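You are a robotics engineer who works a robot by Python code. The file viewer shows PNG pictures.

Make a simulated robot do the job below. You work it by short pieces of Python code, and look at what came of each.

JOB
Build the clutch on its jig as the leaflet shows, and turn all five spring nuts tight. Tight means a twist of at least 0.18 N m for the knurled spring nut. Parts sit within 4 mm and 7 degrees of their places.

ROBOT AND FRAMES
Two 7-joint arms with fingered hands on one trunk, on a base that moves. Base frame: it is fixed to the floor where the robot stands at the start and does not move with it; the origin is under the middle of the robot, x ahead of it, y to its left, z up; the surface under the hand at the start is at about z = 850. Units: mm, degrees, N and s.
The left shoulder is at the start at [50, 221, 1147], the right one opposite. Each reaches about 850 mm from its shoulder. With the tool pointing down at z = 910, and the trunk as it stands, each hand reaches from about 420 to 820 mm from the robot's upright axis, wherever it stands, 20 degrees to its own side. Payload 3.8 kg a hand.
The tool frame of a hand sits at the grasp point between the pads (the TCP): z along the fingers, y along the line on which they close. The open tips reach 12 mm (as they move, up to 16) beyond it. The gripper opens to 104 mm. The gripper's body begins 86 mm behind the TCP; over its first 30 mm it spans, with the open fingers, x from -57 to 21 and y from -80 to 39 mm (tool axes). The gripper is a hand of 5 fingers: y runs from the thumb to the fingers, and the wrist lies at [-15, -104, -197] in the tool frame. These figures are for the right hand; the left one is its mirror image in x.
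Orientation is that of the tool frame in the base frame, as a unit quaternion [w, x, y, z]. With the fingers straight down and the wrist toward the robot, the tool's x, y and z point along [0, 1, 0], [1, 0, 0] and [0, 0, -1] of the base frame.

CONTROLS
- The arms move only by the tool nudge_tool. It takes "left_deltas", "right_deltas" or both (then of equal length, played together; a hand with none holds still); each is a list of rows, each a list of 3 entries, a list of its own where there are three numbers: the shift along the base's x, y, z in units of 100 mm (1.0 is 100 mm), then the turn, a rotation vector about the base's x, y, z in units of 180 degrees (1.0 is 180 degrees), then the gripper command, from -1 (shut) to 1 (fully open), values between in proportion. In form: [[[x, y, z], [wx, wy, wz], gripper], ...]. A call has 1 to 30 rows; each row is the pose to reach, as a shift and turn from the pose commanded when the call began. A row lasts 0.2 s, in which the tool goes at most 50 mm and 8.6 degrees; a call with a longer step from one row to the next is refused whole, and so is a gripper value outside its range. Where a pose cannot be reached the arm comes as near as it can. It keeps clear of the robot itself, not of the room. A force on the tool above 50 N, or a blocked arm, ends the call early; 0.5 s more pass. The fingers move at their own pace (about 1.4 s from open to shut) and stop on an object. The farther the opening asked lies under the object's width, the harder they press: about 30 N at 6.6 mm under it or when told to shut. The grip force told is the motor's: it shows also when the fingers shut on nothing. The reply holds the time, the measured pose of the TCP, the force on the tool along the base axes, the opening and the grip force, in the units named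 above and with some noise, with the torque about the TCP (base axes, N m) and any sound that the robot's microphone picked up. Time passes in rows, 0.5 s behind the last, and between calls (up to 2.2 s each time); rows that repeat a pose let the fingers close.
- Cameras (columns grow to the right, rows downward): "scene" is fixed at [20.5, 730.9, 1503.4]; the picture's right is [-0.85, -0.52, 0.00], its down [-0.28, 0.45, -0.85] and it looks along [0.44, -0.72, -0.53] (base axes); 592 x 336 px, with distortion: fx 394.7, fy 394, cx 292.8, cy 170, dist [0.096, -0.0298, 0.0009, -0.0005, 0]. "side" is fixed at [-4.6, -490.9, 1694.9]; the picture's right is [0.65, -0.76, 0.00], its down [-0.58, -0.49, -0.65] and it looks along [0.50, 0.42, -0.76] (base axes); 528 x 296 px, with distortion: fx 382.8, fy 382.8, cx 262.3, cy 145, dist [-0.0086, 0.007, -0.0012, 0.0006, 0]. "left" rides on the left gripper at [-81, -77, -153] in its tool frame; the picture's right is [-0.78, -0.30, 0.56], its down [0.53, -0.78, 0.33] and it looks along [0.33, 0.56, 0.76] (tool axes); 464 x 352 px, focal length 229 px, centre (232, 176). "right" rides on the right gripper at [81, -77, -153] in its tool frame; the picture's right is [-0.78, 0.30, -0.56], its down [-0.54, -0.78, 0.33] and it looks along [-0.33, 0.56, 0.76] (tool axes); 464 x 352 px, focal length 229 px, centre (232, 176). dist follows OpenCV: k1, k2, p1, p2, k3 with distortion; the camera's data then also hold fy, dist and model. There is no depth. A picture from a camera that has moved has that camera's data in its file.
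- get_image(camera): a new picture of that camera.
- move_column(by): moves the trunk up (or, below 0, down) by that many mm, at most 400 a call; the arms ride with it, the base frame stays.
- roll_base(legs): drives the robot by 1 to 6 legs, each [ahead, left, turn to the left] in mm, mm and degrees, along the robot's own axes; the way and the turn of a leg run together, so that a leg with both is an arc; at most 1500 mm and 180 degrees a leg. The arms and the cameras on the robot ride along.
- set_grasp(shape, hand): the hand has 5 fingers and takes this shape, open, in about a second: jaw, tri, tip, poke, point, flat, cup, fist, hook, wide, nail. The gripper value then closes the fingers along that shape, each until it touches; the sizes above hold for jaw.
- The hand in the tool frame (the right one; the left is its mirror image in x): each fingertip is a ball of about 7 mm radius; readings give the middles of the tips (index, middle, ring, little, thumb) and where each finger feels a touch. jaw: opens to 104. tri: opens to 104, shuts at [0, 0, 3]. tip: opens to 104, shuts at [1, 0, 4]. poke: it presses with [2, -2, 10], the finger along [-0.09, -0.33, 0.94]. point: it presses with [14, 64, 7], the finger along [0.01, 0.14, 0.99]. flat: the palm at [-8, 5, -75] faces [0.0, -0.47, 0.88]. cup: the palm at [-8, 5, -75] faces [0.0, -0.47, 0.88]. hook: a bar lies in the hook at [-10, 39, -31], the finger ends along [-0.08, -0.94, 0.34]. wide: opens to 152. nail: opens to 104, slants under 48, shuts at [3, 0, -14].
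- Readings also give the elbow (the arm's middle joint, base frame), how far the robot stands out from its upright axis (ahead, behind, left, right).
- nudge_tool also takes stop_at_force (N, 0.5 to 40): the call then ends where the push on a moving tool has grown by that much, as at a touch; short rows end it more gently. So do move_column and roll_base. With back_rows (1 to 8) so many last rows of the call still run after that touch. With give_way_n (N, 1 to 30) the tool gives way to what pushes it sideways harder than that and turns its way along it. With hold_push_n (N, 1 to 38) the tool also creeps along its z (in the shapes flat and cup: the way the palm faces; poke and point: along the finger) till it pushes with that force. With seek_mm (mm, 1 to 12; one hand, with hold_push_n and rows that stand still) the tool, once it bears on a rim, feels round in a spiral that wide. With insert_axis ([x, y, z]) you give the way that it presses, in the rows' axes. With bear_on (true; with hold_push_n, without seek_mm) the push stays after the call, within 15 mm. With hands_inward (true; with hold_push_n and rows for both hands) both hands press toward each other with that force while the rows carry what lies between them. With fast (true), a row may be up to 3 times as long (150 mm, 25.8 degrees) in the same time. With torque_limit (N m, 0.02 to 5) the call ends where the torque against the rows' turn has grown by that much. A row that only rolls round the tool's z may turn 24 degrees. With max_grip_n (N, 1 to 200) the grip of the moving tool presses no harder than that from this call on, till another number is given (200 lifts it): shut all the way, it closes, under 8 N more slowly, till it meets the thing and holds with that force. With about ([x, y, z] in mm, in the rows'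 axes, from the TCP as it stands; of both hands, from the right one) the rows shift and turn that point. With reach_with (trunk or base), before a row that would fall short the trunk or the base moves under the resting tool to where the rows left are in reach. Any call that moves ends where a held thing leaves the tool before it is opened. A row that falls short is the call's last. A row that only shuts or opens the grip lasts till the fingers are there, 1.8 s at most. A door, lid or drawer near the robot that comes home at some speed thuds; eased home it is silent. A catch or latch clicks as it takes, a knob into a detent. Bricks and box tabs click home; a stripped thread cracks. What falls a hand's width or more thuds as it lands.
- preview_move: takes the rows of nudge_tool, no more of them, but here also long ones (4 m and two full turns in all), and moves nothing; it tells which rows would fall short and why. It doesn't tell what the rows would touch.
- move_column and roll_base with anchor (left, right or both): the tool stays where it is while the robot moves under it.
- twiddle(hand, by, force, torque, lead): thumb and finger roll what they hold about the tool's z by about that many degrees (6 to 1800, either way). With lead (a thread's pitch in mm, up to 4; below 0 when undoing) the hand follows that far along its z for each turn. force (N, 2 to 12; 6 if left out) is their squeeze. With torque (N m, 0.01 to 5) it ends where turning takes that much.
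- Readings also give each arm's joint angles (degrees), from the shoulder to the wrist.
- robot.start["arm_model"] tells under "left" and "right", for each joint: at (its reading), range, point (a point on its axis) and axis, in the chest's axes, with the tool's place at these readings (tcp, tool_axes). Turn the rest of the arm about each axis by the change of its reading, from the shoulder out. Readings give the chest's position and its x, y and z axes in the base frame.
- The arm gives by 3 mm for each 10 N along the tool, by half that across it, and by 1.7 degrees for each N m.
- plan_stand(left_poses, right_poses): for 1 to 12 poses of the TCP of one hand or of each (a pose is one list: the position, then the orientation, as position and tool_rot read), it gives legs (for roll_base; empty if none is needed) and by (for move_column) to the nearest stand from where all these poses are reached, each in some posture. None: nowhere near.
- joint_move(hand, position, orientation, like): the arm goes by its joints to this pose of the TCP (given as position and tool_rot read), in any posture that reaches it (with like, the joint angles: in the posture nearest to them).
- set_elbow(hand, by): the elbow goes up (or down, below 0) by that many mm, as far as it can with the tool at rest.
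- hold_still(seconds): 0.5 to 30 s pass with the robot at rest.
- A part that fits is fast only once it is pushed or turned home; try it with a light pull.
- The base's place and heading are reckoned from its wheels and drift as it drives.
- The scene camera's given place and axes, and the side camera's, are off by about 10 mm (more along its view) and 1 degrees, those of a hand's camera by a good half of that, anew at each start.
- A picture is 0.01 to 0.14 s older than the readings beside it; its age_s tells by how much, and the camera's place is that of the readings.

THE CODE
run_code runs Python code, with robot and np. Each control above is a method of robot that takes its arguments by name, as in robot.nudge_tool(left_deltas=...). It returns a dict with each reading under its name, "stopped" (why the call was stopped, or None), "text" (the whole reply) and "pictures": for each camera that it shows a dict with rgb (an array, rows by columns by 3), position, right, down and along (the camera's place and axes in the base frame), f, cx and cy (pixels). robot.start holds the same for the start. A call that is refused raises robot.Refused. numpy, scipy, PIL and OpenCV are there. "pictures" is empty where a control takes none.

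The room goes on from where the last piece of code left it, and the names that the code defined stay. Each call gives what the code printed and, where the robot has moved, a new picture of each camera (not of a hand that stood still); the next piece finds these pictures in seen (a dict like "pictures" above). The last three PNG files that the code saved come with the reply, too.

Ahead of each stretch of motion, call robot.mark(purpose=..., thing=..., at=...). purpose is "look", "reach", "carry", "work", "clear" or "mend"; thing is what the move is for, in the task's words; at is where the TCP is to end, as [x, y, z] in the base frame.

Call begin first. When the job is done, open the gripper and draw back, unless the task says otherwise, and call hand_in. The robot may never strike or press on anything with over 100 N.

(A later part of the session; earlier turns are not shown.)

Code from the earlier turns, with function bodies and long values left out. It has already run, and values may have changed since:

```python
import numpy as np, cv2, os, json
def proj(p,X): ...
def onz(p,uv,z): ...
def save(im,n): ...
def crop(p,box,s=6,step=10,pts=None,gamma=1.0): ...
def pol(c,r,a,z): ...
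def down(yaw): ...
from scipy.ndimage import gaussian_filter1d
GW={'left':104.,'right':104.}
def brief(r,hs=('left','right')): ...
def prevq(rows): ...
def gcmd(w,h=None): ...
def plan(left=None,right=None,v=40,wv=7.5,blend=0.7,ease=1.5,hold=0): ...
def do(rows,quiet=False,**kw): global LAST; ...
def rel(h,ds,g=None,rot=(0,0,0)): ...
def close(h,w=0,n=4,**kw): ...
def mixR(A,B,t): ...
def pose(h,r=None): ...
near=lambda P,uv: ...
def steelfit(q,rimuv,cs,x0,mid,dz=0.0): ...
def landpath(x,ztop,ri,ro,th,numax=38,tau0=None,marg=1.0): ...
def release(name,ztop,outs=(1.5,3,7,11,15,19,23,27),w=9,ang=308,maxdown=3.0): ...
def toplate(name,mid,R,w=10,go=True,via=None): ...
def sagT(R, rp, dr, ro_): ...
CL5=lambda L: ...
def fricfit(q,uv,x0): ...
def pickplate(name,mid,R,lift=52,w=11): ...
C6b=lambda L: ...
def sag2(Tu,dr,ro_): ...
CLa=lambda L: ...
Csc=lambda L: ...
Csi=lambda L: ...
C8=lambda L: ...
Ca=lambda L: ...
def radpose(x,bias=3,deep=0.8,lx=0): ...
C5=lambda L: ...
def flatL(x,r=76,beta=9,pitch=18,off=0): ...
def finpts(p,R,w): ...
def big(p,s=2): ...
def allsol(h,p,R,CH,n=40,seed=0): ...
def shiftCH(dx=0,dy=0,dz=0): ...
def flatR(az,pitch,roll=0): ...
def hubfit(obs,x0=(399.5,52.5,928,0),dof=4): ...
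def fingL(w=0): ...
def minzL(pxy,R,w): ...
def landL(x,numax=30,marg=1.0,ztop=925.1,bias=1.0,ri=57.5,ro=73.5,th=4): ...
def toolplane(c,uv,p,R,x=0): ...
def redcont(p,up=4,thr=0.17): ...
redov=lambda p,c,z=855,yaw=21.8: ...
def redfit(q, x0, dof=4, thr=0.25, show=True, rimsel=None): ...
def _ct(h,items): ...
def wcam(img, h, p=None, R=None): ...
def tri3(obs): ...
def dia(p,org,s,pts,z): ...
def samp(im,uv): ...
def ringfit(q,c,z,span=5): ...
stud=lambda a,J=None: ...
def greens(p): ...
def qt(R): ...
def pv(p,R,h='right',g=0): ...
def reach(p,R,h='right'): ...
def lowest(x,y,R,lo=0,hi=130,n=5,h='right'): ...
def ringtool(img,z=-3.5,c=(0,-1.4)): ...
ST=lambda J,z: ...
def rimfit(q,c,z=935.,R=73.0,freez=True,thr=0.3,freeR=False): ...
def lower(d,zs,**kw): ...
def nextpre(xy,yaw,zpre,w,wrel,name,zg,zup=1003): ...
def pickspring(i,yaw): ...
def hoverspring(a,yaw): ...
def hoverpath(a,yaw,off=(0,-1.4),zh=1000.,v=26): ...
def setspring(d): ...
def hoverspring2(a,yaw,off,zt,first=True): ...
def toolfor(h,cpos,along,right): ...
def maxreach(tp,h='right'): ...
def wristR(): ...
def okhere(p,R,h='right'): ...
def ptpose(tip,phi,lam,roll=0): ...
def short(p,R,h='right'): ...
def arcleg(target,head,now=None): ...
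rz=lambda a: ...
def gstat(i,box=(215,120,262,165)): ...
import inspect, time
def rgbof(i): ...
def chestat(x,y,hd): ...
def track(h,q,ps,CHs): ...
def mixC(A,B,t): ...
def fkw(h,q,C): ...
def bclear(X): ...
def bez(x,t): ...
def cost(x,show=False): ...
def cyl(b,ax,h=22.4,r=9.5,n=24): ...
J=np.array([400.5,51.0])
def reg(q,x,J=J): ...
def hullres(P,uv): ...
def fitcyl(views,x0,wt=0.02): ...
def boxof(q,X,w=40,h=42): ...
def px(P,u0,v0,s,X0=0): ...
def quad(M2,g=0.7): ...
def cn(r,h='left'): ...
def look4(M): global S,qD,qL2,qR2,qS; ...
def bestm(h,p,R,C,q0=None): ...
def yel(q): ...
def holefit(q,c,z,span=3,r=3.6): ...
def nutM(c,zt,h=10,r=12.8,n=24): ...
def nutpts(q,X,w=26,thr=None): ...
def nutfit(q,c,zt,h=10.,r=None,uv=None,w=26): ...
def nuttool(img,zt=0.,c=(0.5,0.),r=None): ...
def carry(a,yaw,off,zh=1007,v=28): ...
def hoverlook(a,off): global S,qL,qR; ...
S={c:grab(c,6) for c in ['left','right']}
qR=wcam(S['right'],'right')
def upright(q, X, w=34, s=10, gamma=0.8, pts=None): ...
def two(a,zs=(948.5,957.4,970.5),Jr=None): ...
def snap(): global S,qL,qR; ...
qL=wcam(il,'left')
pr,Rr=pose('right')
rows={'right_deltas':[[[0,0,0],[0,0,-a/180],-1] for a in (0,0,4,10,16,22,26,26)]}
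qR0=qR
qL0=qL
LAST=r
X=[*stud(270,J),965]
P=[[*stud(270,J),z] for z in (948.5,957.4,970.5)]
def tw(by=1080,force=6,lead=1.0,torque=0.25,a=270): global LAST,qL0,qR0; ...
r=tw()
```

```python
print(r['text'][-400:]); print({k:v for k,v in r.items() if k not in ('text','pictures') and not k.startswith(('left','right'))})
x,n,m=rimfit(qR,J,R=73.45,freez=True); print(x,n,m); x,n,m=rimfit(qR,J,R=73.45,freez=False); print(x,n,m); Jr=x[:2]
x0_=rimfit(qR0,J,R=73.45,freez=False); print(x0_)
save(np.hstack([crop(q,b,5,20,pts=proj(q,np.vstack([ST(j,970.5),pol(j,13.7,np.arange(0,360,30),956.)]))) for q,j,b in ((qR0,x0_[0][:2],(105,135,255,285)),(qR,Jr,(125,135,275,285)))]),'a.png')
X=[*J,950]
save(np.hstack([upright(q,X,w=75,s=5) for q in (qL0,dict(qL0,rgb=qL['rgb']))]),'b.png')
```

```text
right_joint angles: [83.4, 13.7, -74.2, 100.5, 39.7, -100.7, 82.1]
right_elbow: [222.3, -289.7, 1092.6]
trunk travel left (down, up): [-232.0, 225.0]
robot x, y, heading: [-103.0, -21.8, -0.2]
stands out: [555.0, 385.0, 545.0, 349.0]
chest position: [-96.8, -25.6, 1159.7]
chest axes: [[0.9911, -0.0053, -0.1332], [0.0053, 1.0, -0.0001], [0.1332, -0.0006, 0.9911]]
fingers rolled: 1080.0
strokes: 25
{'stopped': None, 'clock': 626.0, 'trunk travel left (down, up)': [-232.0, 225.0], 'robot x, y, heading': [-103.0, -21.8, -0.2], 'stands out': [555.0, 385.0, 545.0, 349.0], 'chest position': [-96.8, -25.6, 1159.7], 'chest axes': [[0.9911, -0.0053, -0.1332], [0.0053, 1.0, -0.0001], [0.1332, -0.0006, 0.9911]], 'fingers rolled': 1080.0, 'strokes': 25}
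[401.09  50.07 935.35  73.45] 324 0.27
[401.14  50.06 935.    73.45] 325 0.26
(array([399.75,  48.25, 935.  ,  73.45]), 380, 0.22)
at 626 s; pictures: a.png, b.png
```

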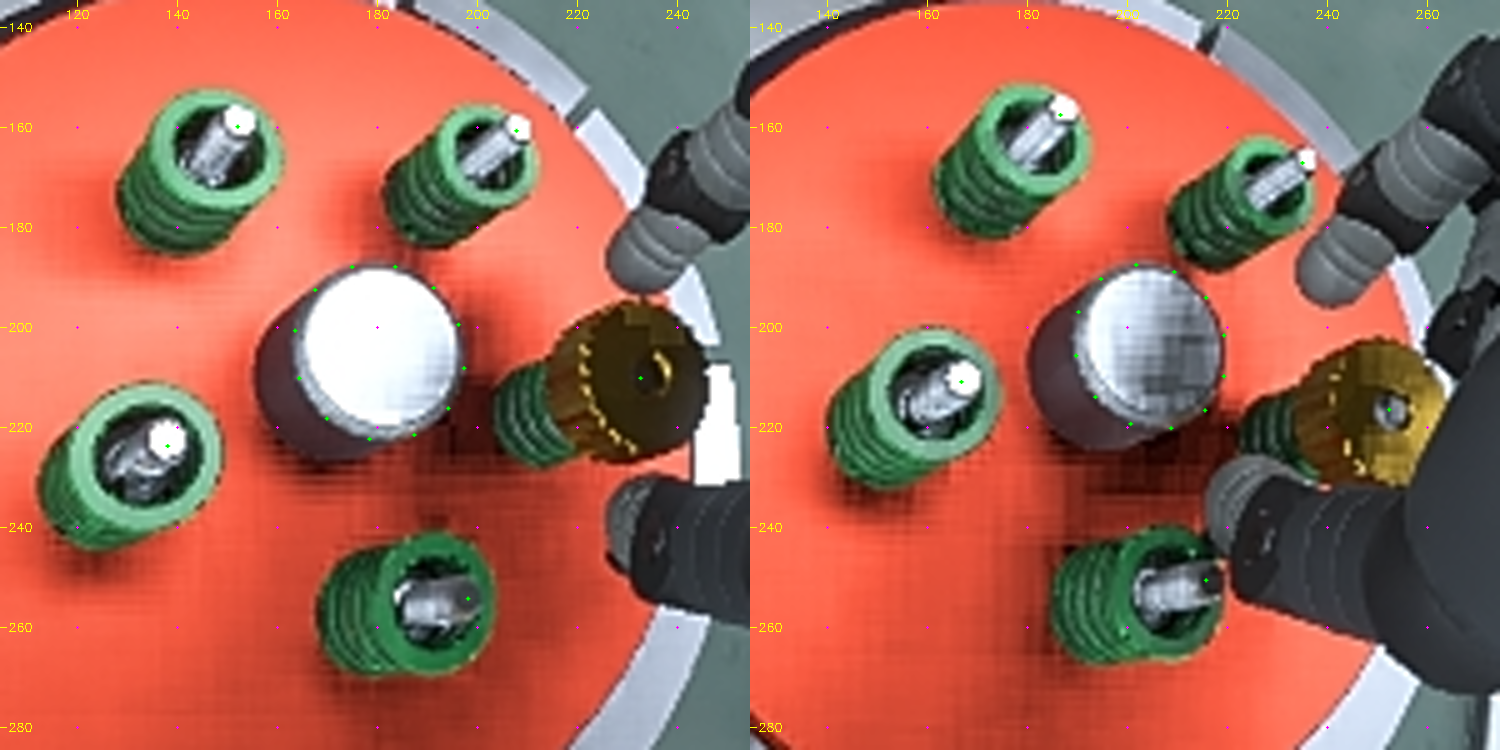

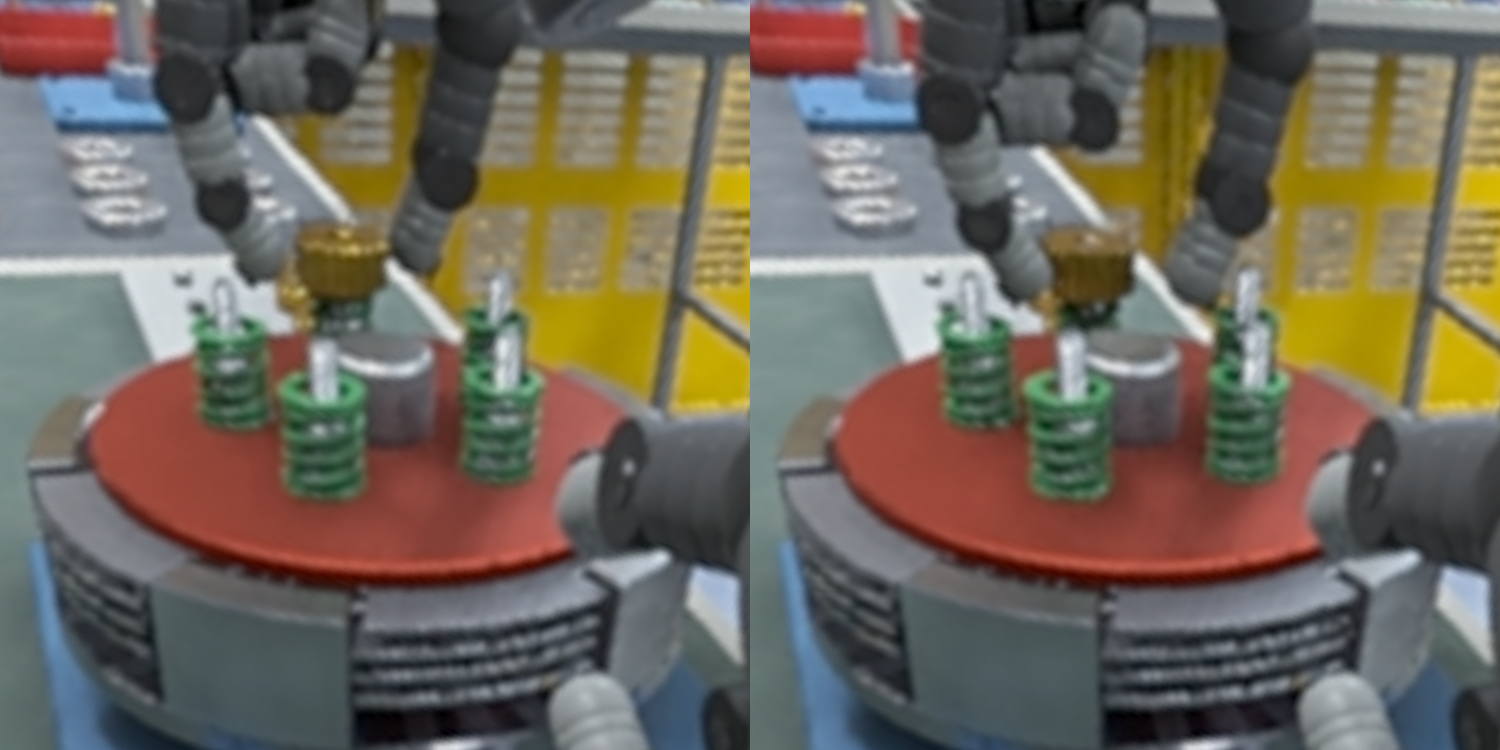

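```python
st=np.ravel(onz(qR,[(252.5,216.6)],972.2))[:2]; print(st, stud(270,Jr))
pr,Rr=pose('right'); Rd=down(25); OFF=np.array([0.9,1.3]); tgt=np.array([*(st-Rd[:2,:2]@OFF),969.5])
rows=plan(right=[(pr+[0,-10,0],mixR(Rr,Rd,0.1),36,6),(tgt,Rd,33,6)],wv=7,blend=0.8,hold=1); prevq(rows)
robot.mark(purpose='mend',thing='first spring nut',at=tgt.tolist())
r=do(rows,max_grip_n=200); print(r['right_fingertips'][0],r['right_fingertips'][4])
snap(); two(270); pr,Rr=pose('right')
```

```text
[400.32  13.25] [401.27  12.36]
[9] ['every row is in reach']
t 627.9 stopped: None
  right [399.3  12.3 969.4] z [-0. -0. -1.] y [ 0.91  0.42 -0.  ] F [-0.3, 0.2, 0.3] M [0.02, -0.01, -0.02] w 34.9 gf 0.1 q [ 81  25 -71 106  50 -81  49]
  > right joints allow a turn about the tool's z of: [140.0, -140.0]
[-0.3, 23.4, 3.6] [0.3, -23.9, 3.1]
at 628 s; pictures: scene, right, side, a.png
```

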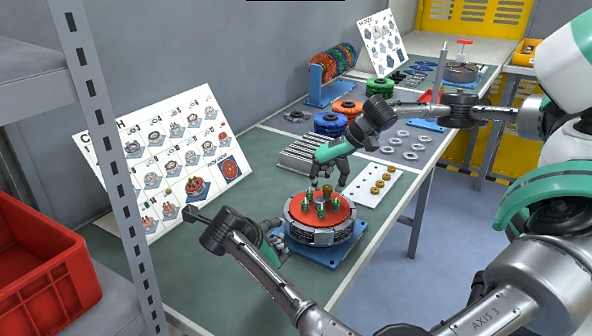

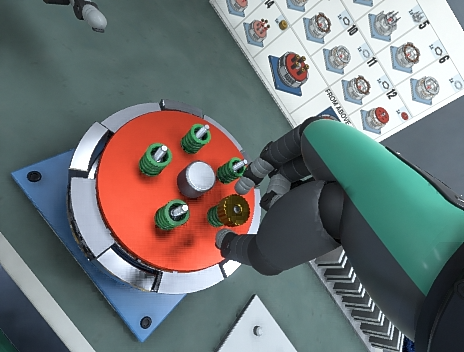

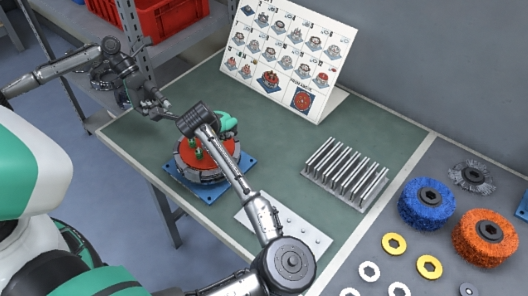

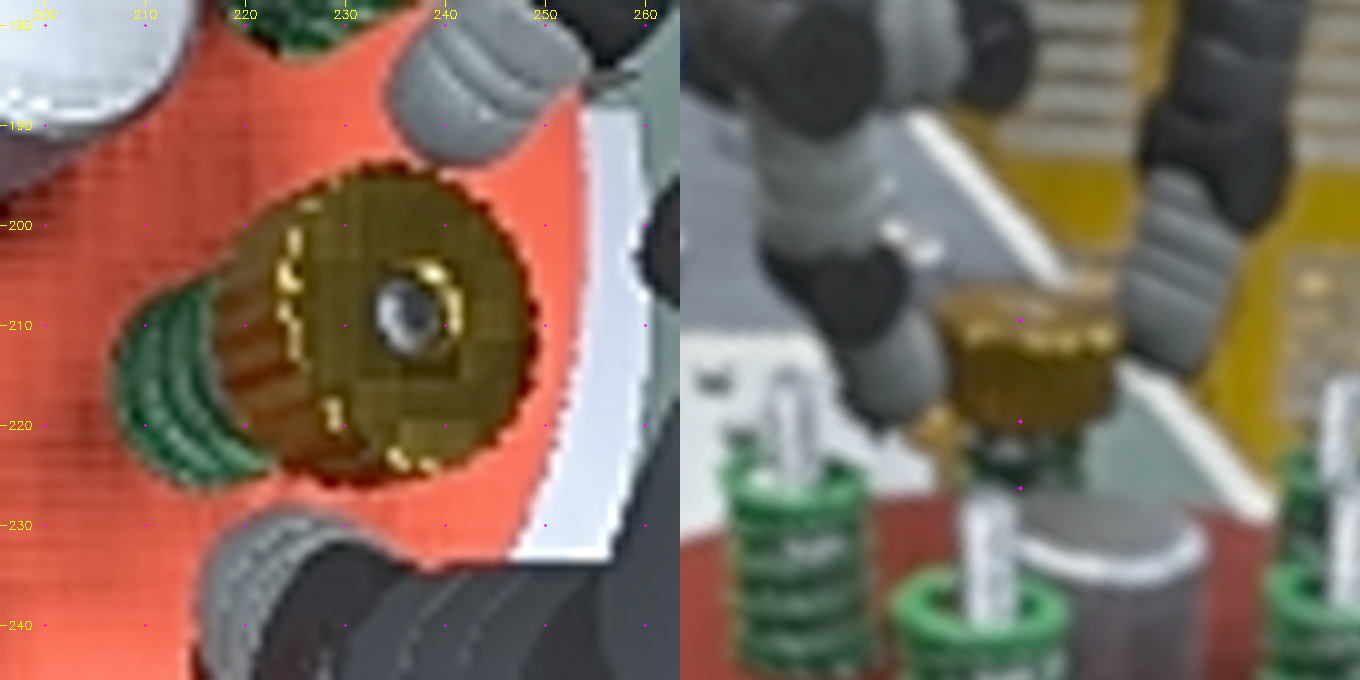

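```python
def holetool(uv,zt):
    qq=wcam(S['right'],'right',np.array([0,0,1000.]),down(0))
    a=np.ravel(onz(qq,[uv],1000-zt))[:2]; b=np.ravel(onz(qq,[(233.3,208.5)],1000-0.1))[:2]; return (a-b)[::-1]+[0.7,-0.1]
e=holetool((237,208.3),-1.8); print(e); d=Rr[:2,:2]@(e-[0.4,-0.2]); print(d)
robot.mark(purpose='work',thing='first spring nut',at=[*map(float,pr[:2]+d),969.4])
r=do({'right_deltas':[[[d[0]/100*0.7,d[1]/100*0.7,0],[0,0,0],g] for g in (gcmd(28,'right'),gcmd(25,'right'),-1,-1,-1,-1)]},max_grip_n=12); print(r['right_fingertips'][0],r['right_fingertips'][4],cn(r,'right'))
snap(); two(270)
```

```text
[-1.37  0.8 ]
[ 1.66 -1.18]
t 630.0 stopped: None
  right [401.   11.5 969.7] z [ 0.  0. -1.] y [0.91 0.42 0.  ] F [-0.7, -0.3, 1.5] M [0.01, -0.03, 0.02] w 21.6 gf 12.0 q [ 81  25 -71 106  50 -81  49]
  > left_mean force: [-0.06, 0.04, -0.12]
  > right_mean force: [-0.7, -0.44, 0.93]
  > right_touch: [[0.9, 12.8, 4.5], -, -, -, [1.7, -12.6, 2.4]]
  > right joints allow a turn about the tool's z of: [140.0, -140.0]
[0.4, 17.4, 3.8] [-0.3, -18.3, 3.0] [array([-0.94, -0.32, -0.15]), array([0.71, 0.69, 0.1 ])]
at 630 s; pictures: scene, right, side, a.png
```

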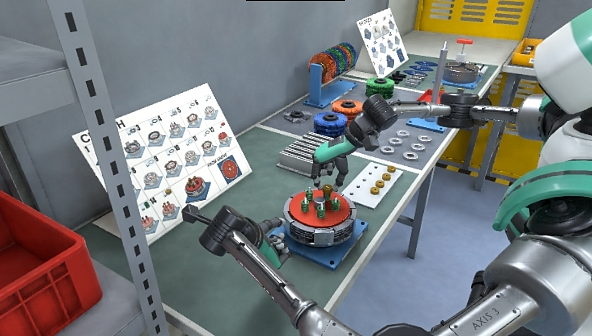

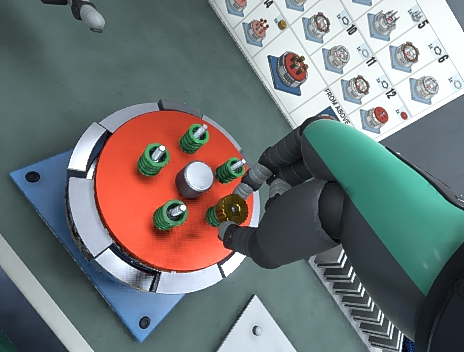

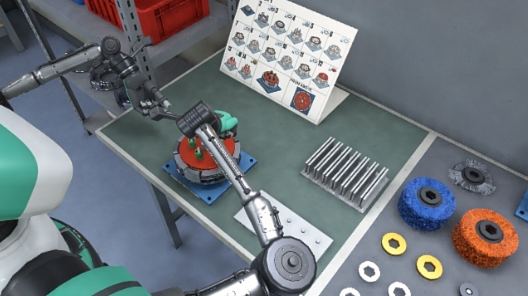

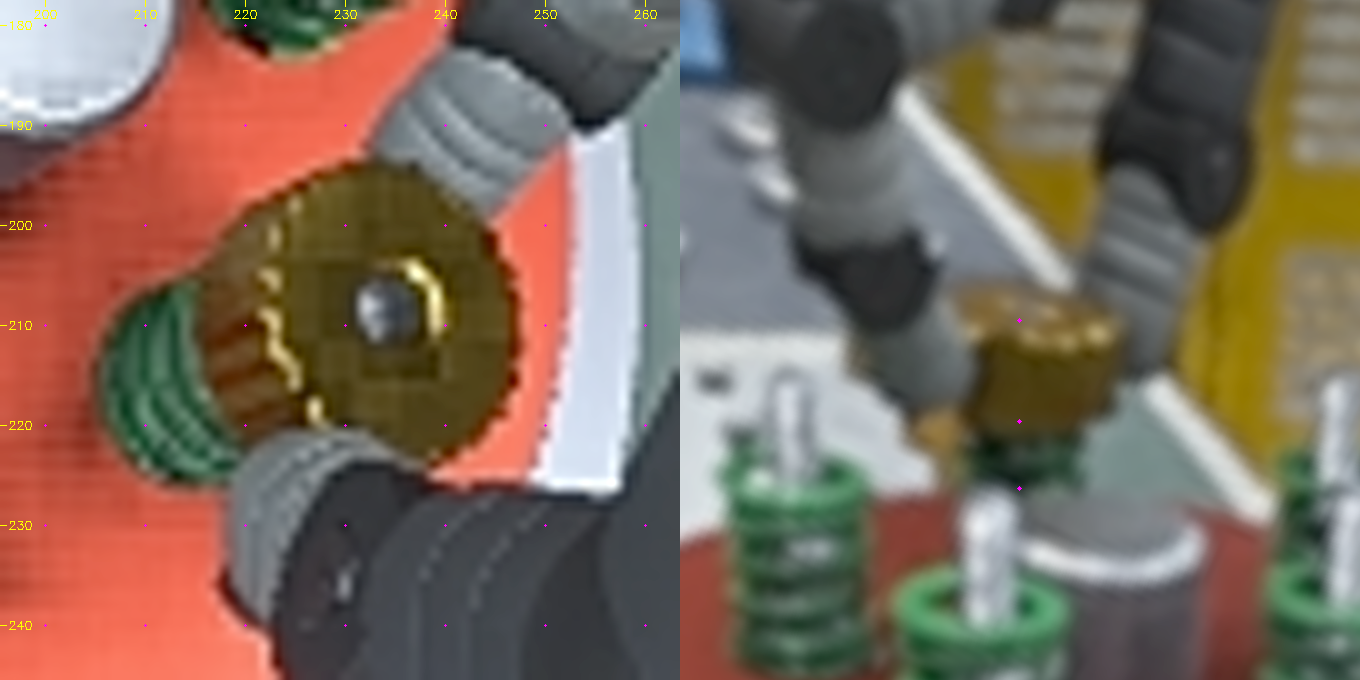

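```python
def turn(angs,lim=0.25,c=(0.6,0,4),dz=0.,**kw):
    pr,Rr=pose('right')
    rows={'right_deltas':[[[0,0,-dz*a/360/100],[0,0,-a/180],-1] for a in angs]}
    r=do(rows,torque_limit=lim,about=[float(v) for v in Rr@np.array(c)],**kw); p,R=pose('right')
    print('yaw',round(np.degrees(np.arctan2(Rr[1,1],Rr[0,1])),1),'->',round(np.degrees(np.arctan2(R[1,1],R[0,1])),1),r['right_fingertips'][0],r['right_fingertips'][4]); return r
r=turn(list(range(3,37,3)))
qR0=qR; snap(); save(np.hstack([crop(q,(196,178,264,246),10,10,gamma=0.8) for q in (qR0,qR)]),'a.png')
```

```text
t 632.8 stopped: None
  right [400.9   7.4 968.9] z [-0. -0. -1.] y [ 0.98 -0.2   0.  ] F [-2.1, -5.6, 0.6] M [-0.03, -0.01, 0.08] w 21.9 gf 11.7 q [  83   15  -73  101   40 -104   83]
  > right_touch: [[2.1, 10.5, 3.0], -, -, -, [0.4, -12.5, 1.8]]
  > right joints allow a turn about the tool's z of: [100.0, -180.0]
yaw 24.9 -> -11.4 [0.7, 14.5, 3.1] [-1.8, -16.2, 2.2]
at 633 s; pictures: scene, right, side, a.png
```

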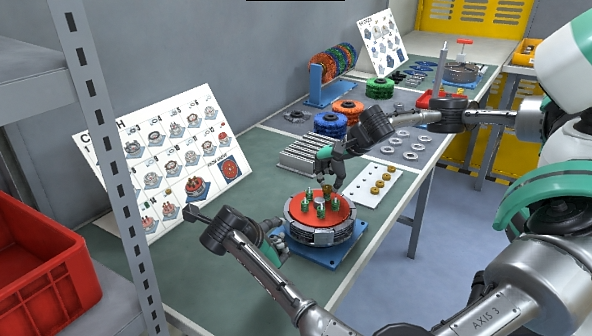

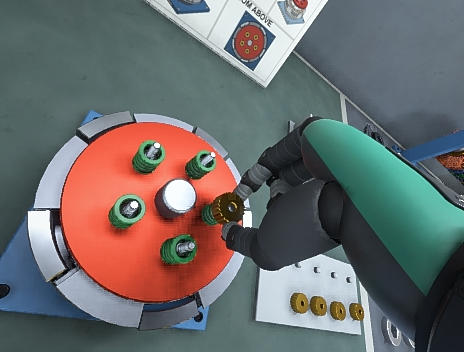

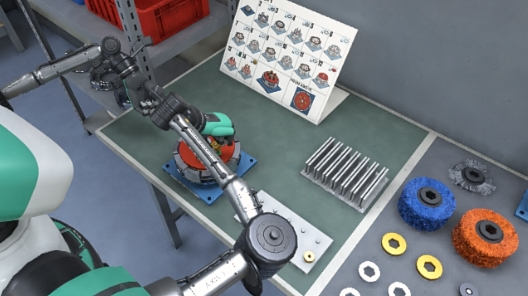

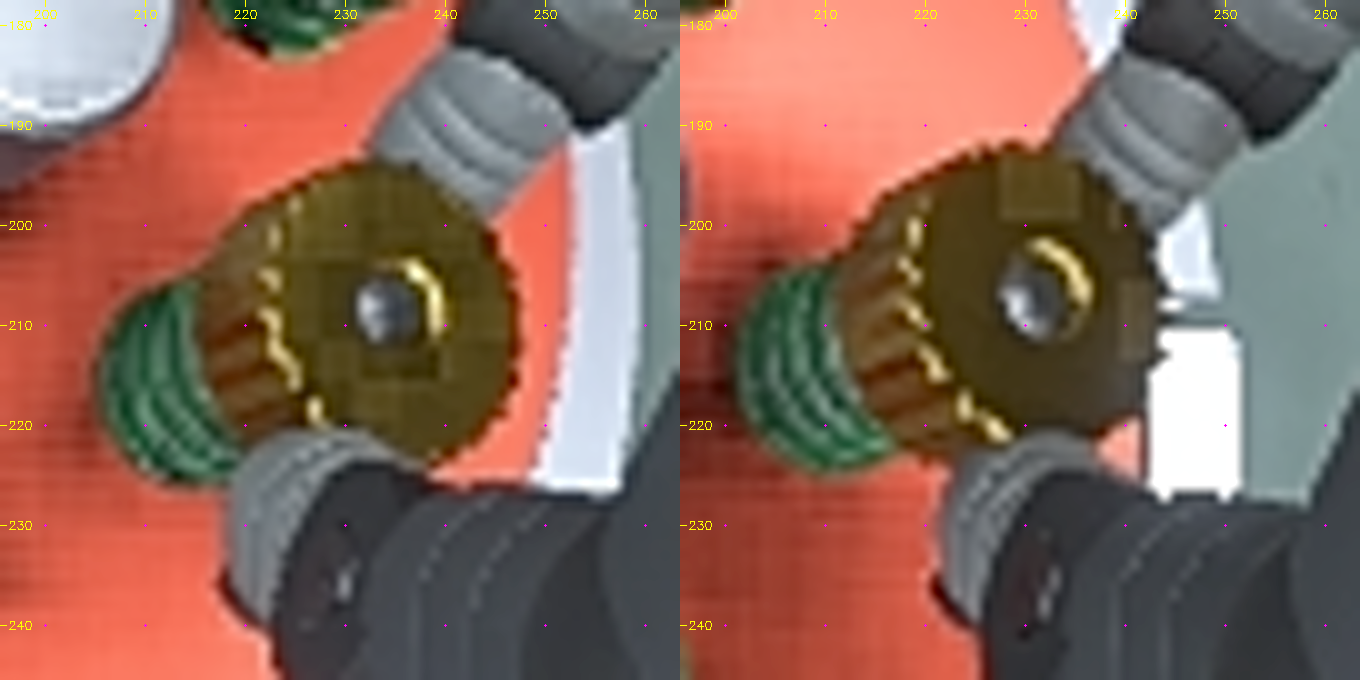

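```python
robot.mark(purpose='work',thing='first spring nut',at=[401,12,969])
LAST=robot.set_grasp(shape='tri',hand='right'); GW['right']=104; print(LAST['right_fingertips'],LAST['right_position'])
snap(); pr,Rr=pose('right'); x,n,m=rimfit(qR,J,R=73.45,freez=False); print(x,n,m)
two(270)
```

```text
[[7.9, 52.4, 5.5], [-9.4, 55.3, 4.2], [-24.8, -6.2, -59.3], [-36.3, -7.8, -63.9], [-0.4, -58.4, 2.1]] [400.0, 11.3, 968.2]
[400.63  50.2  935.    73.45] 360 0.35
at 634 s; pictures: scene, right, side, a.png
```

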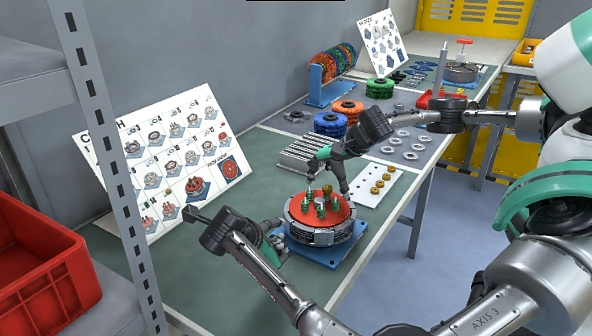

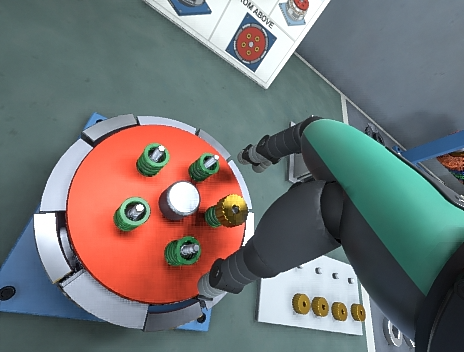

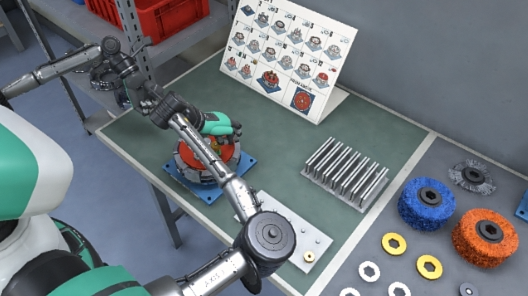

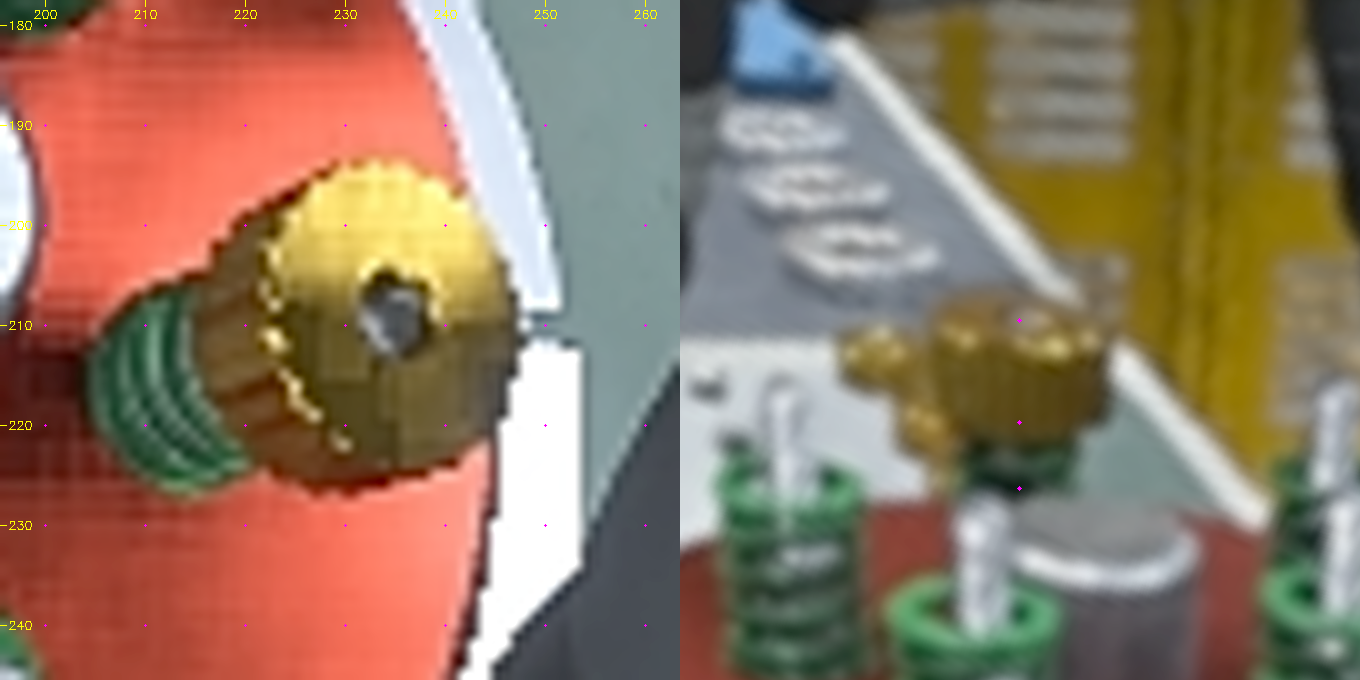

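```python
e=holetool((235,208.7),-3); NC=pr[:2]+Rr[:2,:2]@e; print(e,NC)
Rd=down(20); tgt=np.array([*(NC-Rd[:2,:2]@[0.3,-0.5]),968.8])
r=do(plan(right=[(pr,mixR(Rr,Rd,0.15),60),((pr+tgt)/2,mixR(Rr,Rd,0.4),38),(tgt,Rd,30)],wv=6,hold=1),max_grip_n=200); print(r['right_fingertips'])
r=close('right',0,3,max_grip_n=12); print(r['right_fingertips'])
snap(); two(270)
```

```text
[ 0.82 -1.1 ] [399.08  12.32]
t 635.8 stopped: None
  right [400.1  11.9 970.1] z [-0.  0. -1.] y [ 0.94  0.34 -0.  ] F [0.2, -1.0, -0.1] M [0.02, 0.0, 0.0] w 29.0 gf 0.0 q [ 82  24 -71 106  48 -84  55]
  > right joints allow a turn about the tool's z of: [140.0, -140.0]
[[8.7, 22.0, 3.7], [-10.1, 22.0, 3.9], [-25.2, -7.0, -55.2], [-37.0, -8.1, -62.1], [-0.2, -24.0, 2.7]]
t 637.1 stopped: None
  right [400.2  11.9 969.9] z [-0.  0. -1.] y [ 0.94  0.34 -0.  ] F [0.7, 0.5, -0.6] M [0.02, -0.01, -0.03] w 18.6 gf 8.6 q [ 82  24 -71 106  48 -84  55]
  > left_mean force: [-0.08, -0.32, 0.07]
  > right_mean force: [0.68, -0.24, 0.25]
  > right_touch: [[7.2, 10.9, 4.3], [-7.1, 11.5, 3.3], -, -, [0.6, -12.5, 2.8]]
  > right joints allow a turn about the tool's z of: [140.0, -140.0]
[[8.7, 16.8, 3.6], [-9.1, 15.2, 2.8], [-24.3, -7.1, -59.6], [-35.9, -7.6, -65.5], [-0.6, -18.4, 3.5]]
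at 637 s; pictures: scene, right, side, a.png
```

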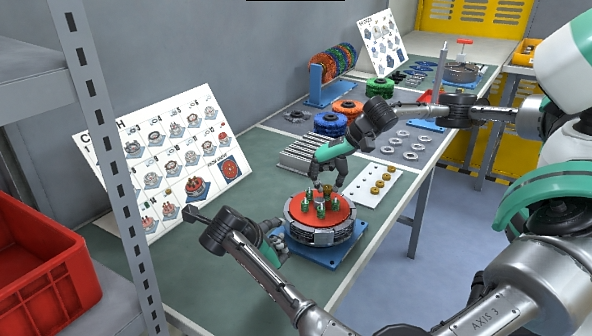

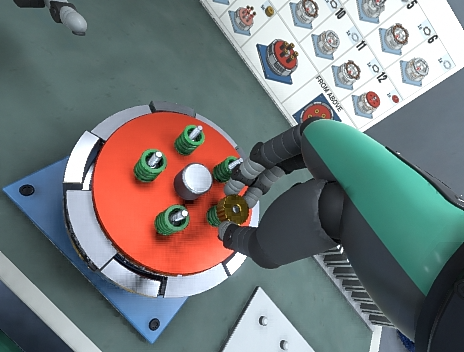

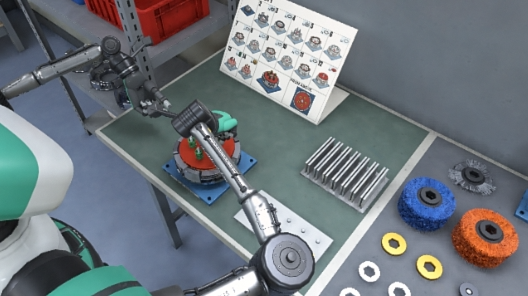

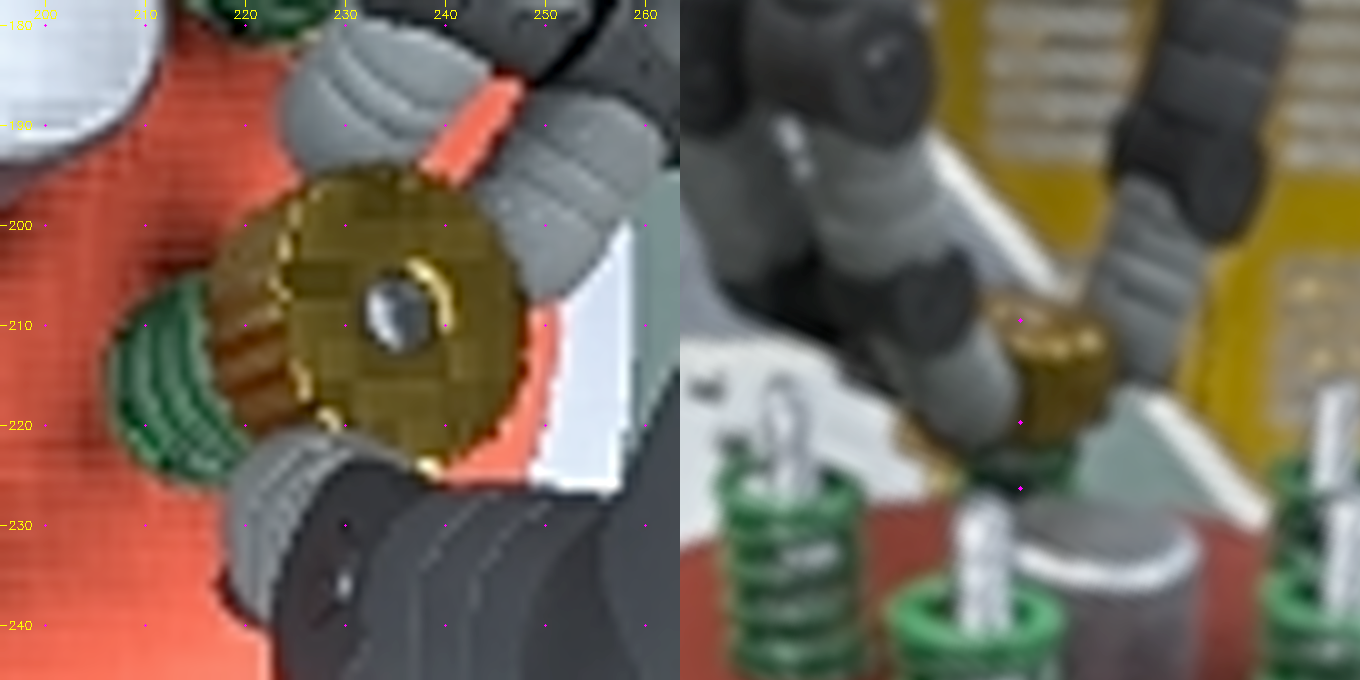

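```python
r=close('right',0,2,max_grip_n=22)
r=turn(list(range(3,46,3)),c=(0,0.3,4),dz=1)
qR0=qR; snap(); save(np.hstack([crop(q,(196,178,264,246),10,10,gamma=0.8) for q in (qR0,qR)]),'a.png')
```

```text
t 638.0 stopped: None
  right [400.3  11.6 969.9] z [-0. -0. -1.] y [ 0.94  0.34 -0.  ] F [0.0, -0.3, -0.6] M [0.01, 0.01, -0.03] w 17.0 gf 15.2 q [ 82  24 -71 106  48 -84  55]
  > left_mean force: [0.14, -0.01, 0.5]
  > right_mean force: [0.15, -0.15, 0.28]
  > right_touch: [[7.3, 12.0, 3.9], [-5.7, 10.9, 3.0], -, -, [-0.3, -12.4, 3.2]]
  > right joints allow a turn about the tool's z of: [140.0, -140.0]
t 642.3 stopped: None
  right [398.   11.8 969.8] z [ 0. -0. -1.] y [ 0.91 -0.41  0.  ] F [-0.1, 0.1, 1.6] M [0.0, 0.01, 0.23] w 15.1 gf 21.9 q [  88   11  -78   96   44 -109   97]
  > right_touch: [[8.1, 11.6, 4.1], [-6.7, 9.6, 2.5], -, -, [0.4, -12.4, 3.6]]
  > right joints allow a turn about the tool's z of: [90.0, -190.0]
yaw 20.0 -> -24.5 [9.4, 14.3, 4.2] [1.4, -17.5, 3.3]
at 642 s; pictures: scene, right, side, a.png
```

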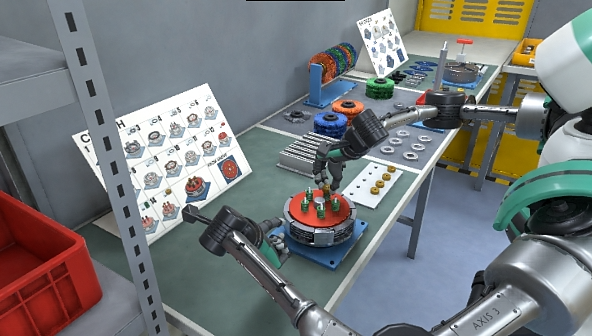

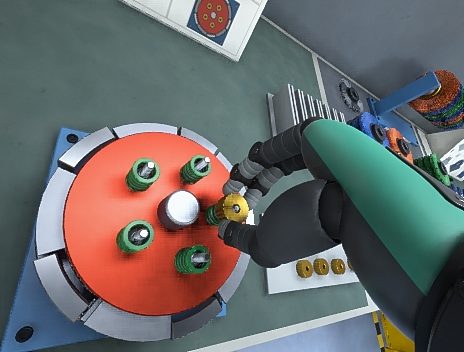

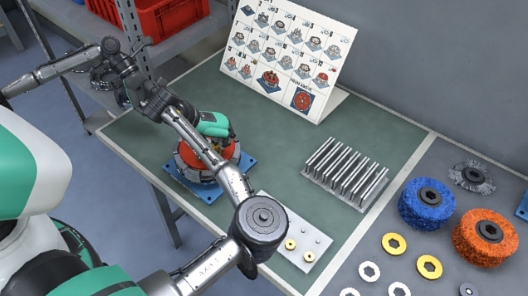

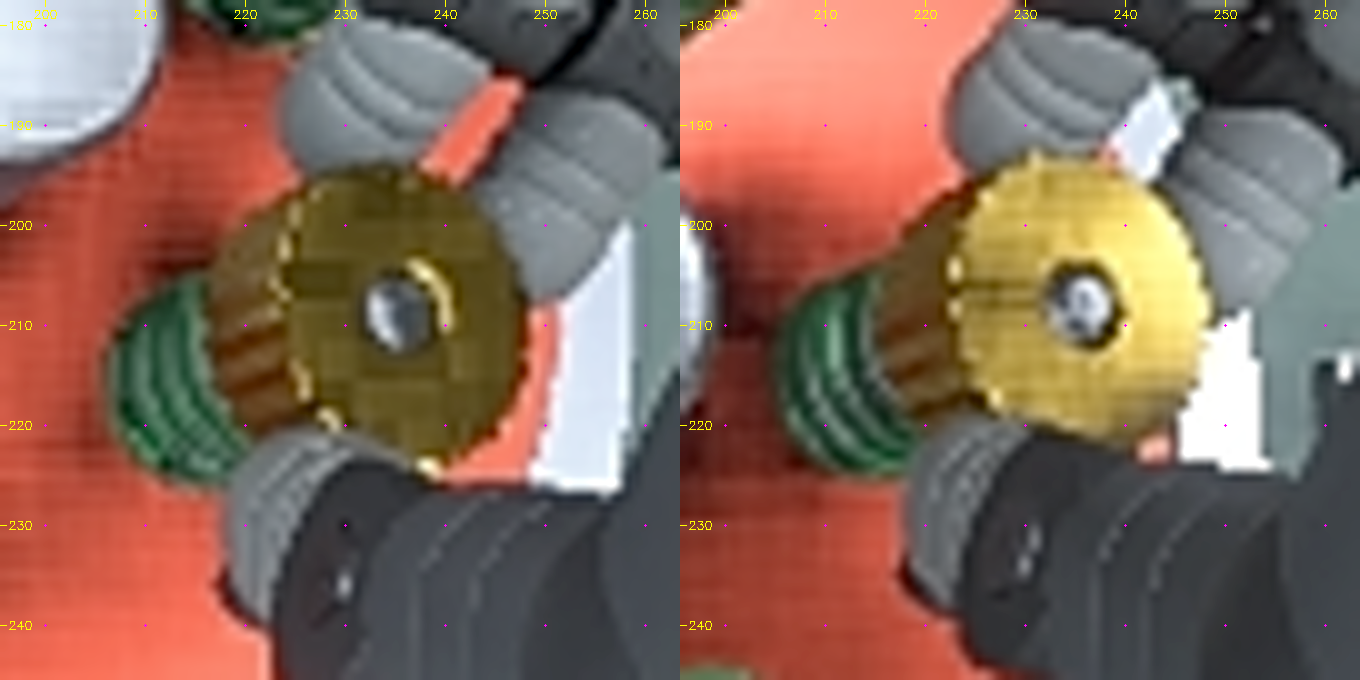

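```python
r=close('right',0,2,max_grip_n=30)
r=turn([1.5,3,4.5,6,7.5,9,10.5,12],lim=0.2,c=(0,0.3,4),dz=1)
qR0=qR; snap(); save(np.hstack([crop(q,(196,178,264,246),10,10,gamma=0.8) for q in (qR0,qR)]),'a.png')
```

```text
t 643.2 stopped: None
  right [397.6   9.4 969.4] z [-0. -0. -1.] y [ 0.91 -0.42 -0.  ] F [-2.5, -3.0, 0.5] M [0.01, 0.02, 0.08] w 12.6 gf 29.9 q [  88   11  -78   96   44 -109   97]
  > left_mean force: [-0.04, 0.01, -0.11]
  > right_mean force: [-2.15, -2.08, 0.79]
  > right_touch: [[8.6, 11.5, 3.6], [-5.1, 9.3, 3.9], -, -, [3.2, -13.6, 2.4]]
  > right joints allow a turn about the tool's z of: [90.0, -190.0]
t 645.7 stopped: None
  right [398.6  11.5 969. ] z [-0. -0. -1.] y [ 0.81 -0.59 -0.  ] F [-5.6, -0.8, -0.1] M [0.0, 0.0, 0.19] w 13.1 gf 29.9 q [  98    8  -89   91   57 -108  113]
  > right_touch: [[7.7, 11.6, 4.3], [-7.5, 9.4, 3.8], -, -, [0.6, -11.7, 2.6]]
  > right joints allow a turn about the tool's z of: [80.0, -200.0]
yaw -24.7 -> -36.2 [10.5, 15.8, 4.4] [-1.0, -16.2, 2.0]
at 646 s; pictures: scene, right, side, a.png
```

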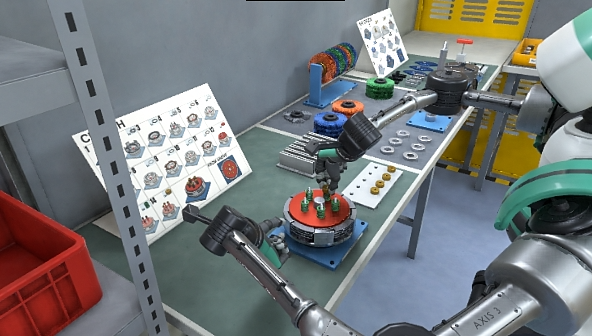

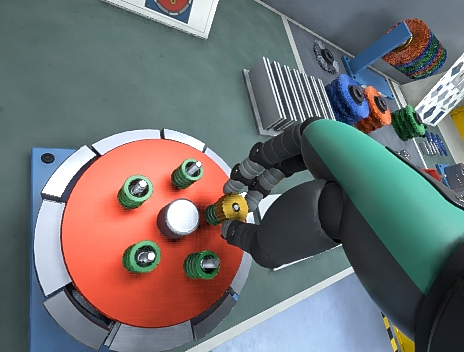

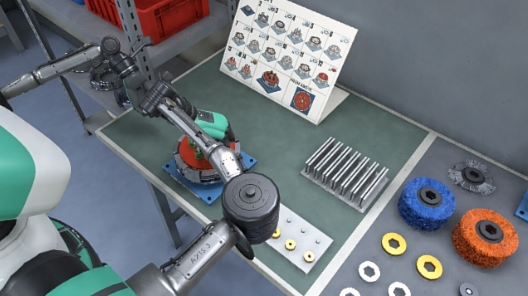

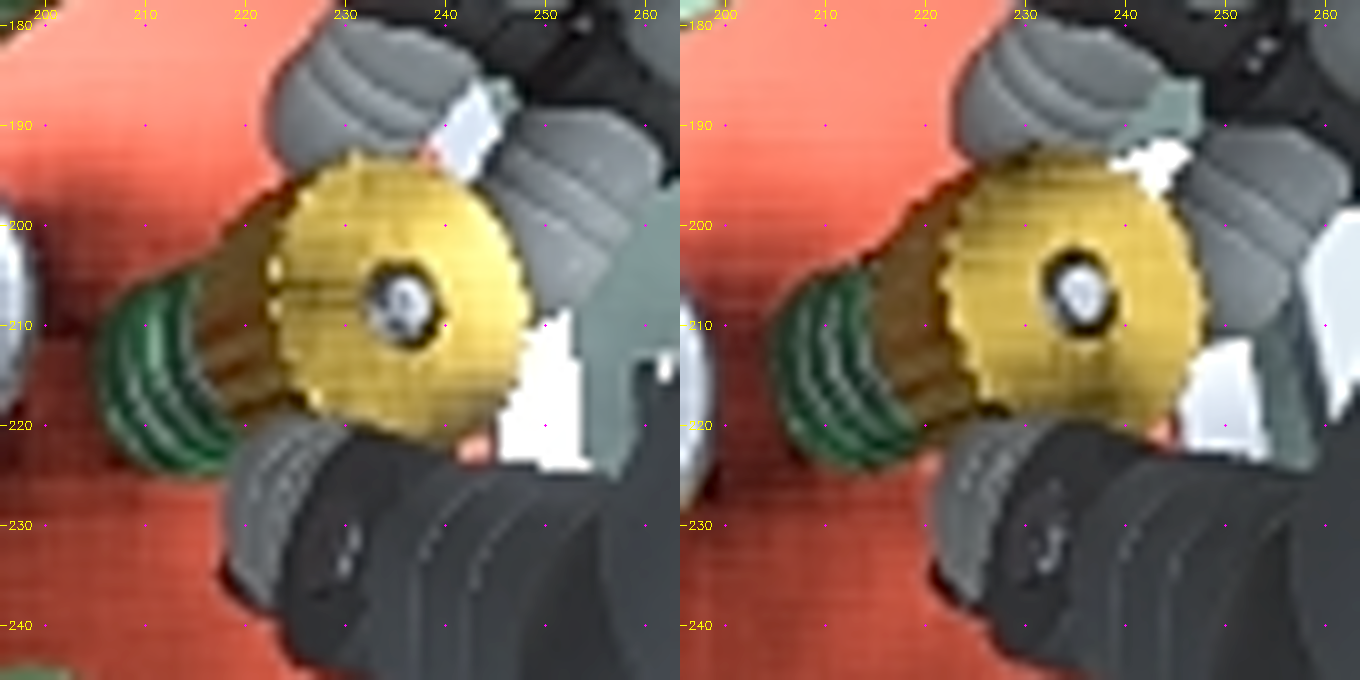

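```python
def ribs(q,uv,zt,rr=(11.6,13.4),show=False):
    c=np.ravel(onz(q,[uv],zt))[:2]; A=np.arange(0,360,1.0); f=q['rgb'].astype(float); g=f[...,0]*0.3+f[...,1]*0.7
    U=np.array([samp(g,proj(q,pol(c,r_,A,zt))) for r_ in np.arange(9,16,0.25)])
    return U,A
def spec(U,A,rows=slice(11,17),mask=None):
    s=U[rows].mean(0); s=s-gaussian_filter1d(s,7,mode='wrap'); s=np.clip(s,-25,25)
    if mask is not None: s=s*mask
    return {n:np.sum(s*np.exp(-1j*n*np.radians(A))) for n in range(16,50)}
ims=[]
for q,uv in ((qR0,(235.4,207.6)),(qR,(235.0,206.5))):
    zt=970.3; U,A=ribs(q,uv,zt); F=spec(U,A); top=sorted(F,key=lambda n:-abs(F[n]))[:4]; print([(n,round(abs(F[n])),round(-np.degrees(np.angle(F[n]))/n,1)) for n in top])
    ims.append(cv2.resize(np.clip(U,0,255).astype(np.uint8),None,fx=4,fy=8,interpolation=cv2.INTER_LINEAR))
save(np.dstack([np.vstack(ims)]*3),'a.png')
```

```text
[(23, 924, np.float64(3.6)), (22, 905, np.float64(0.1)), (17, 883, np.float64(-2.9)), (36, 656, np.float64(-3.3))]
[(21, 1019, np.float64(-4.1)), (25, 965, np.float64(-6.2)), (18, 954, np.float64(2.5)), (24, 919, np.float64(6.3))]
at 646 s; pictures: a.png
```

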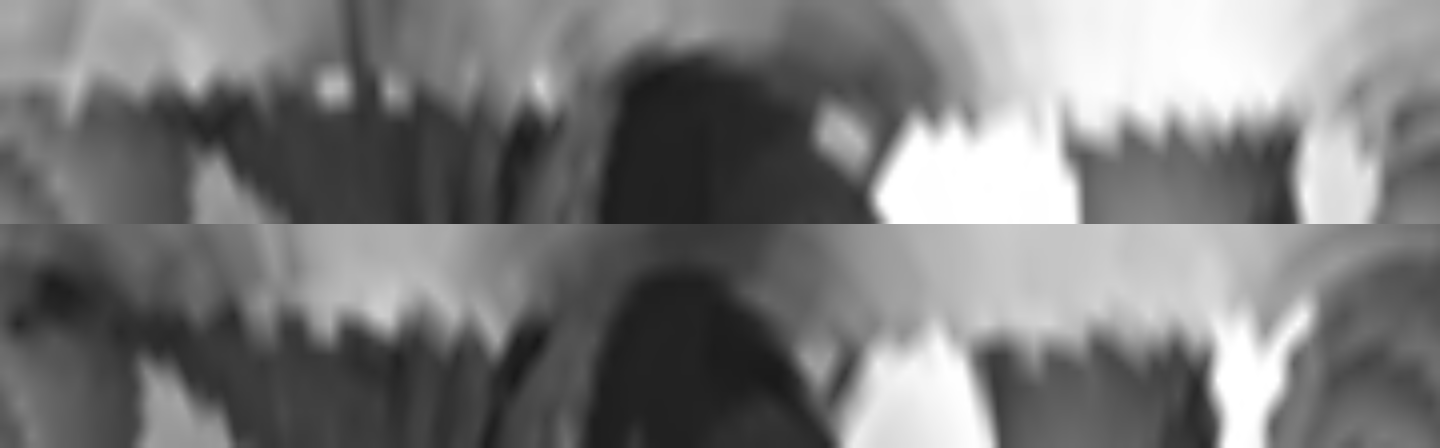

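```python
def rewind(deg,w=29,c=(0.3,-0.5,4),dz=0):
    pr,Rr=pose('right'); n=int(np.ceil(abs(deg)/10)); A=[0,0]+[deg*(i+1)/n for i in range(n)]+[deg]
    rows={'right_deltas':[[[0,0,dz/100*a/deg],[0,0,a/180],gcmd(w,'right')] for a in A]}
    return do(rows,quiet=True,about=[float(v) for v in Rr@np.array(c)],max_grip_n=200)
r=do(rel('right',[(0,0,0)],g=29),quiet=True,max_grip_n=200)
r=rewind(56); brief(r,['right']); snap(); qA=qR; pr,Rr=pose('right')
U,A=ribs(qA,(236,208.3),970.3)
save(np.vstack([np.hstack([crop(qR,(196,178,264,246),10,10,gamma=0.8),upright(qL,[*stud(270,J),965],w=38,s=10)[40:720]]),np.dstack([cv2.resize(np.clip(U,0,255).astype(np.uint8),None,fx=4,fy=8)]*3)]),'a.png')
```

```text
t 650.1 stopped: None
  right [401.2  11.  969.5] z [-0.  0. -1.] y [ 0.94  0.33 -0.  ] F [0.7, -0.5, 1.4] M [0.0, 0.03, -0.03] w 29.3 gf 0.0 q [ 99  27 -89 106  59 -73  64]
  > right joints allow a turn about the tool's z of: [130.0, -150.0]
at 650 s; pictures: scene, right, side, a.png
```

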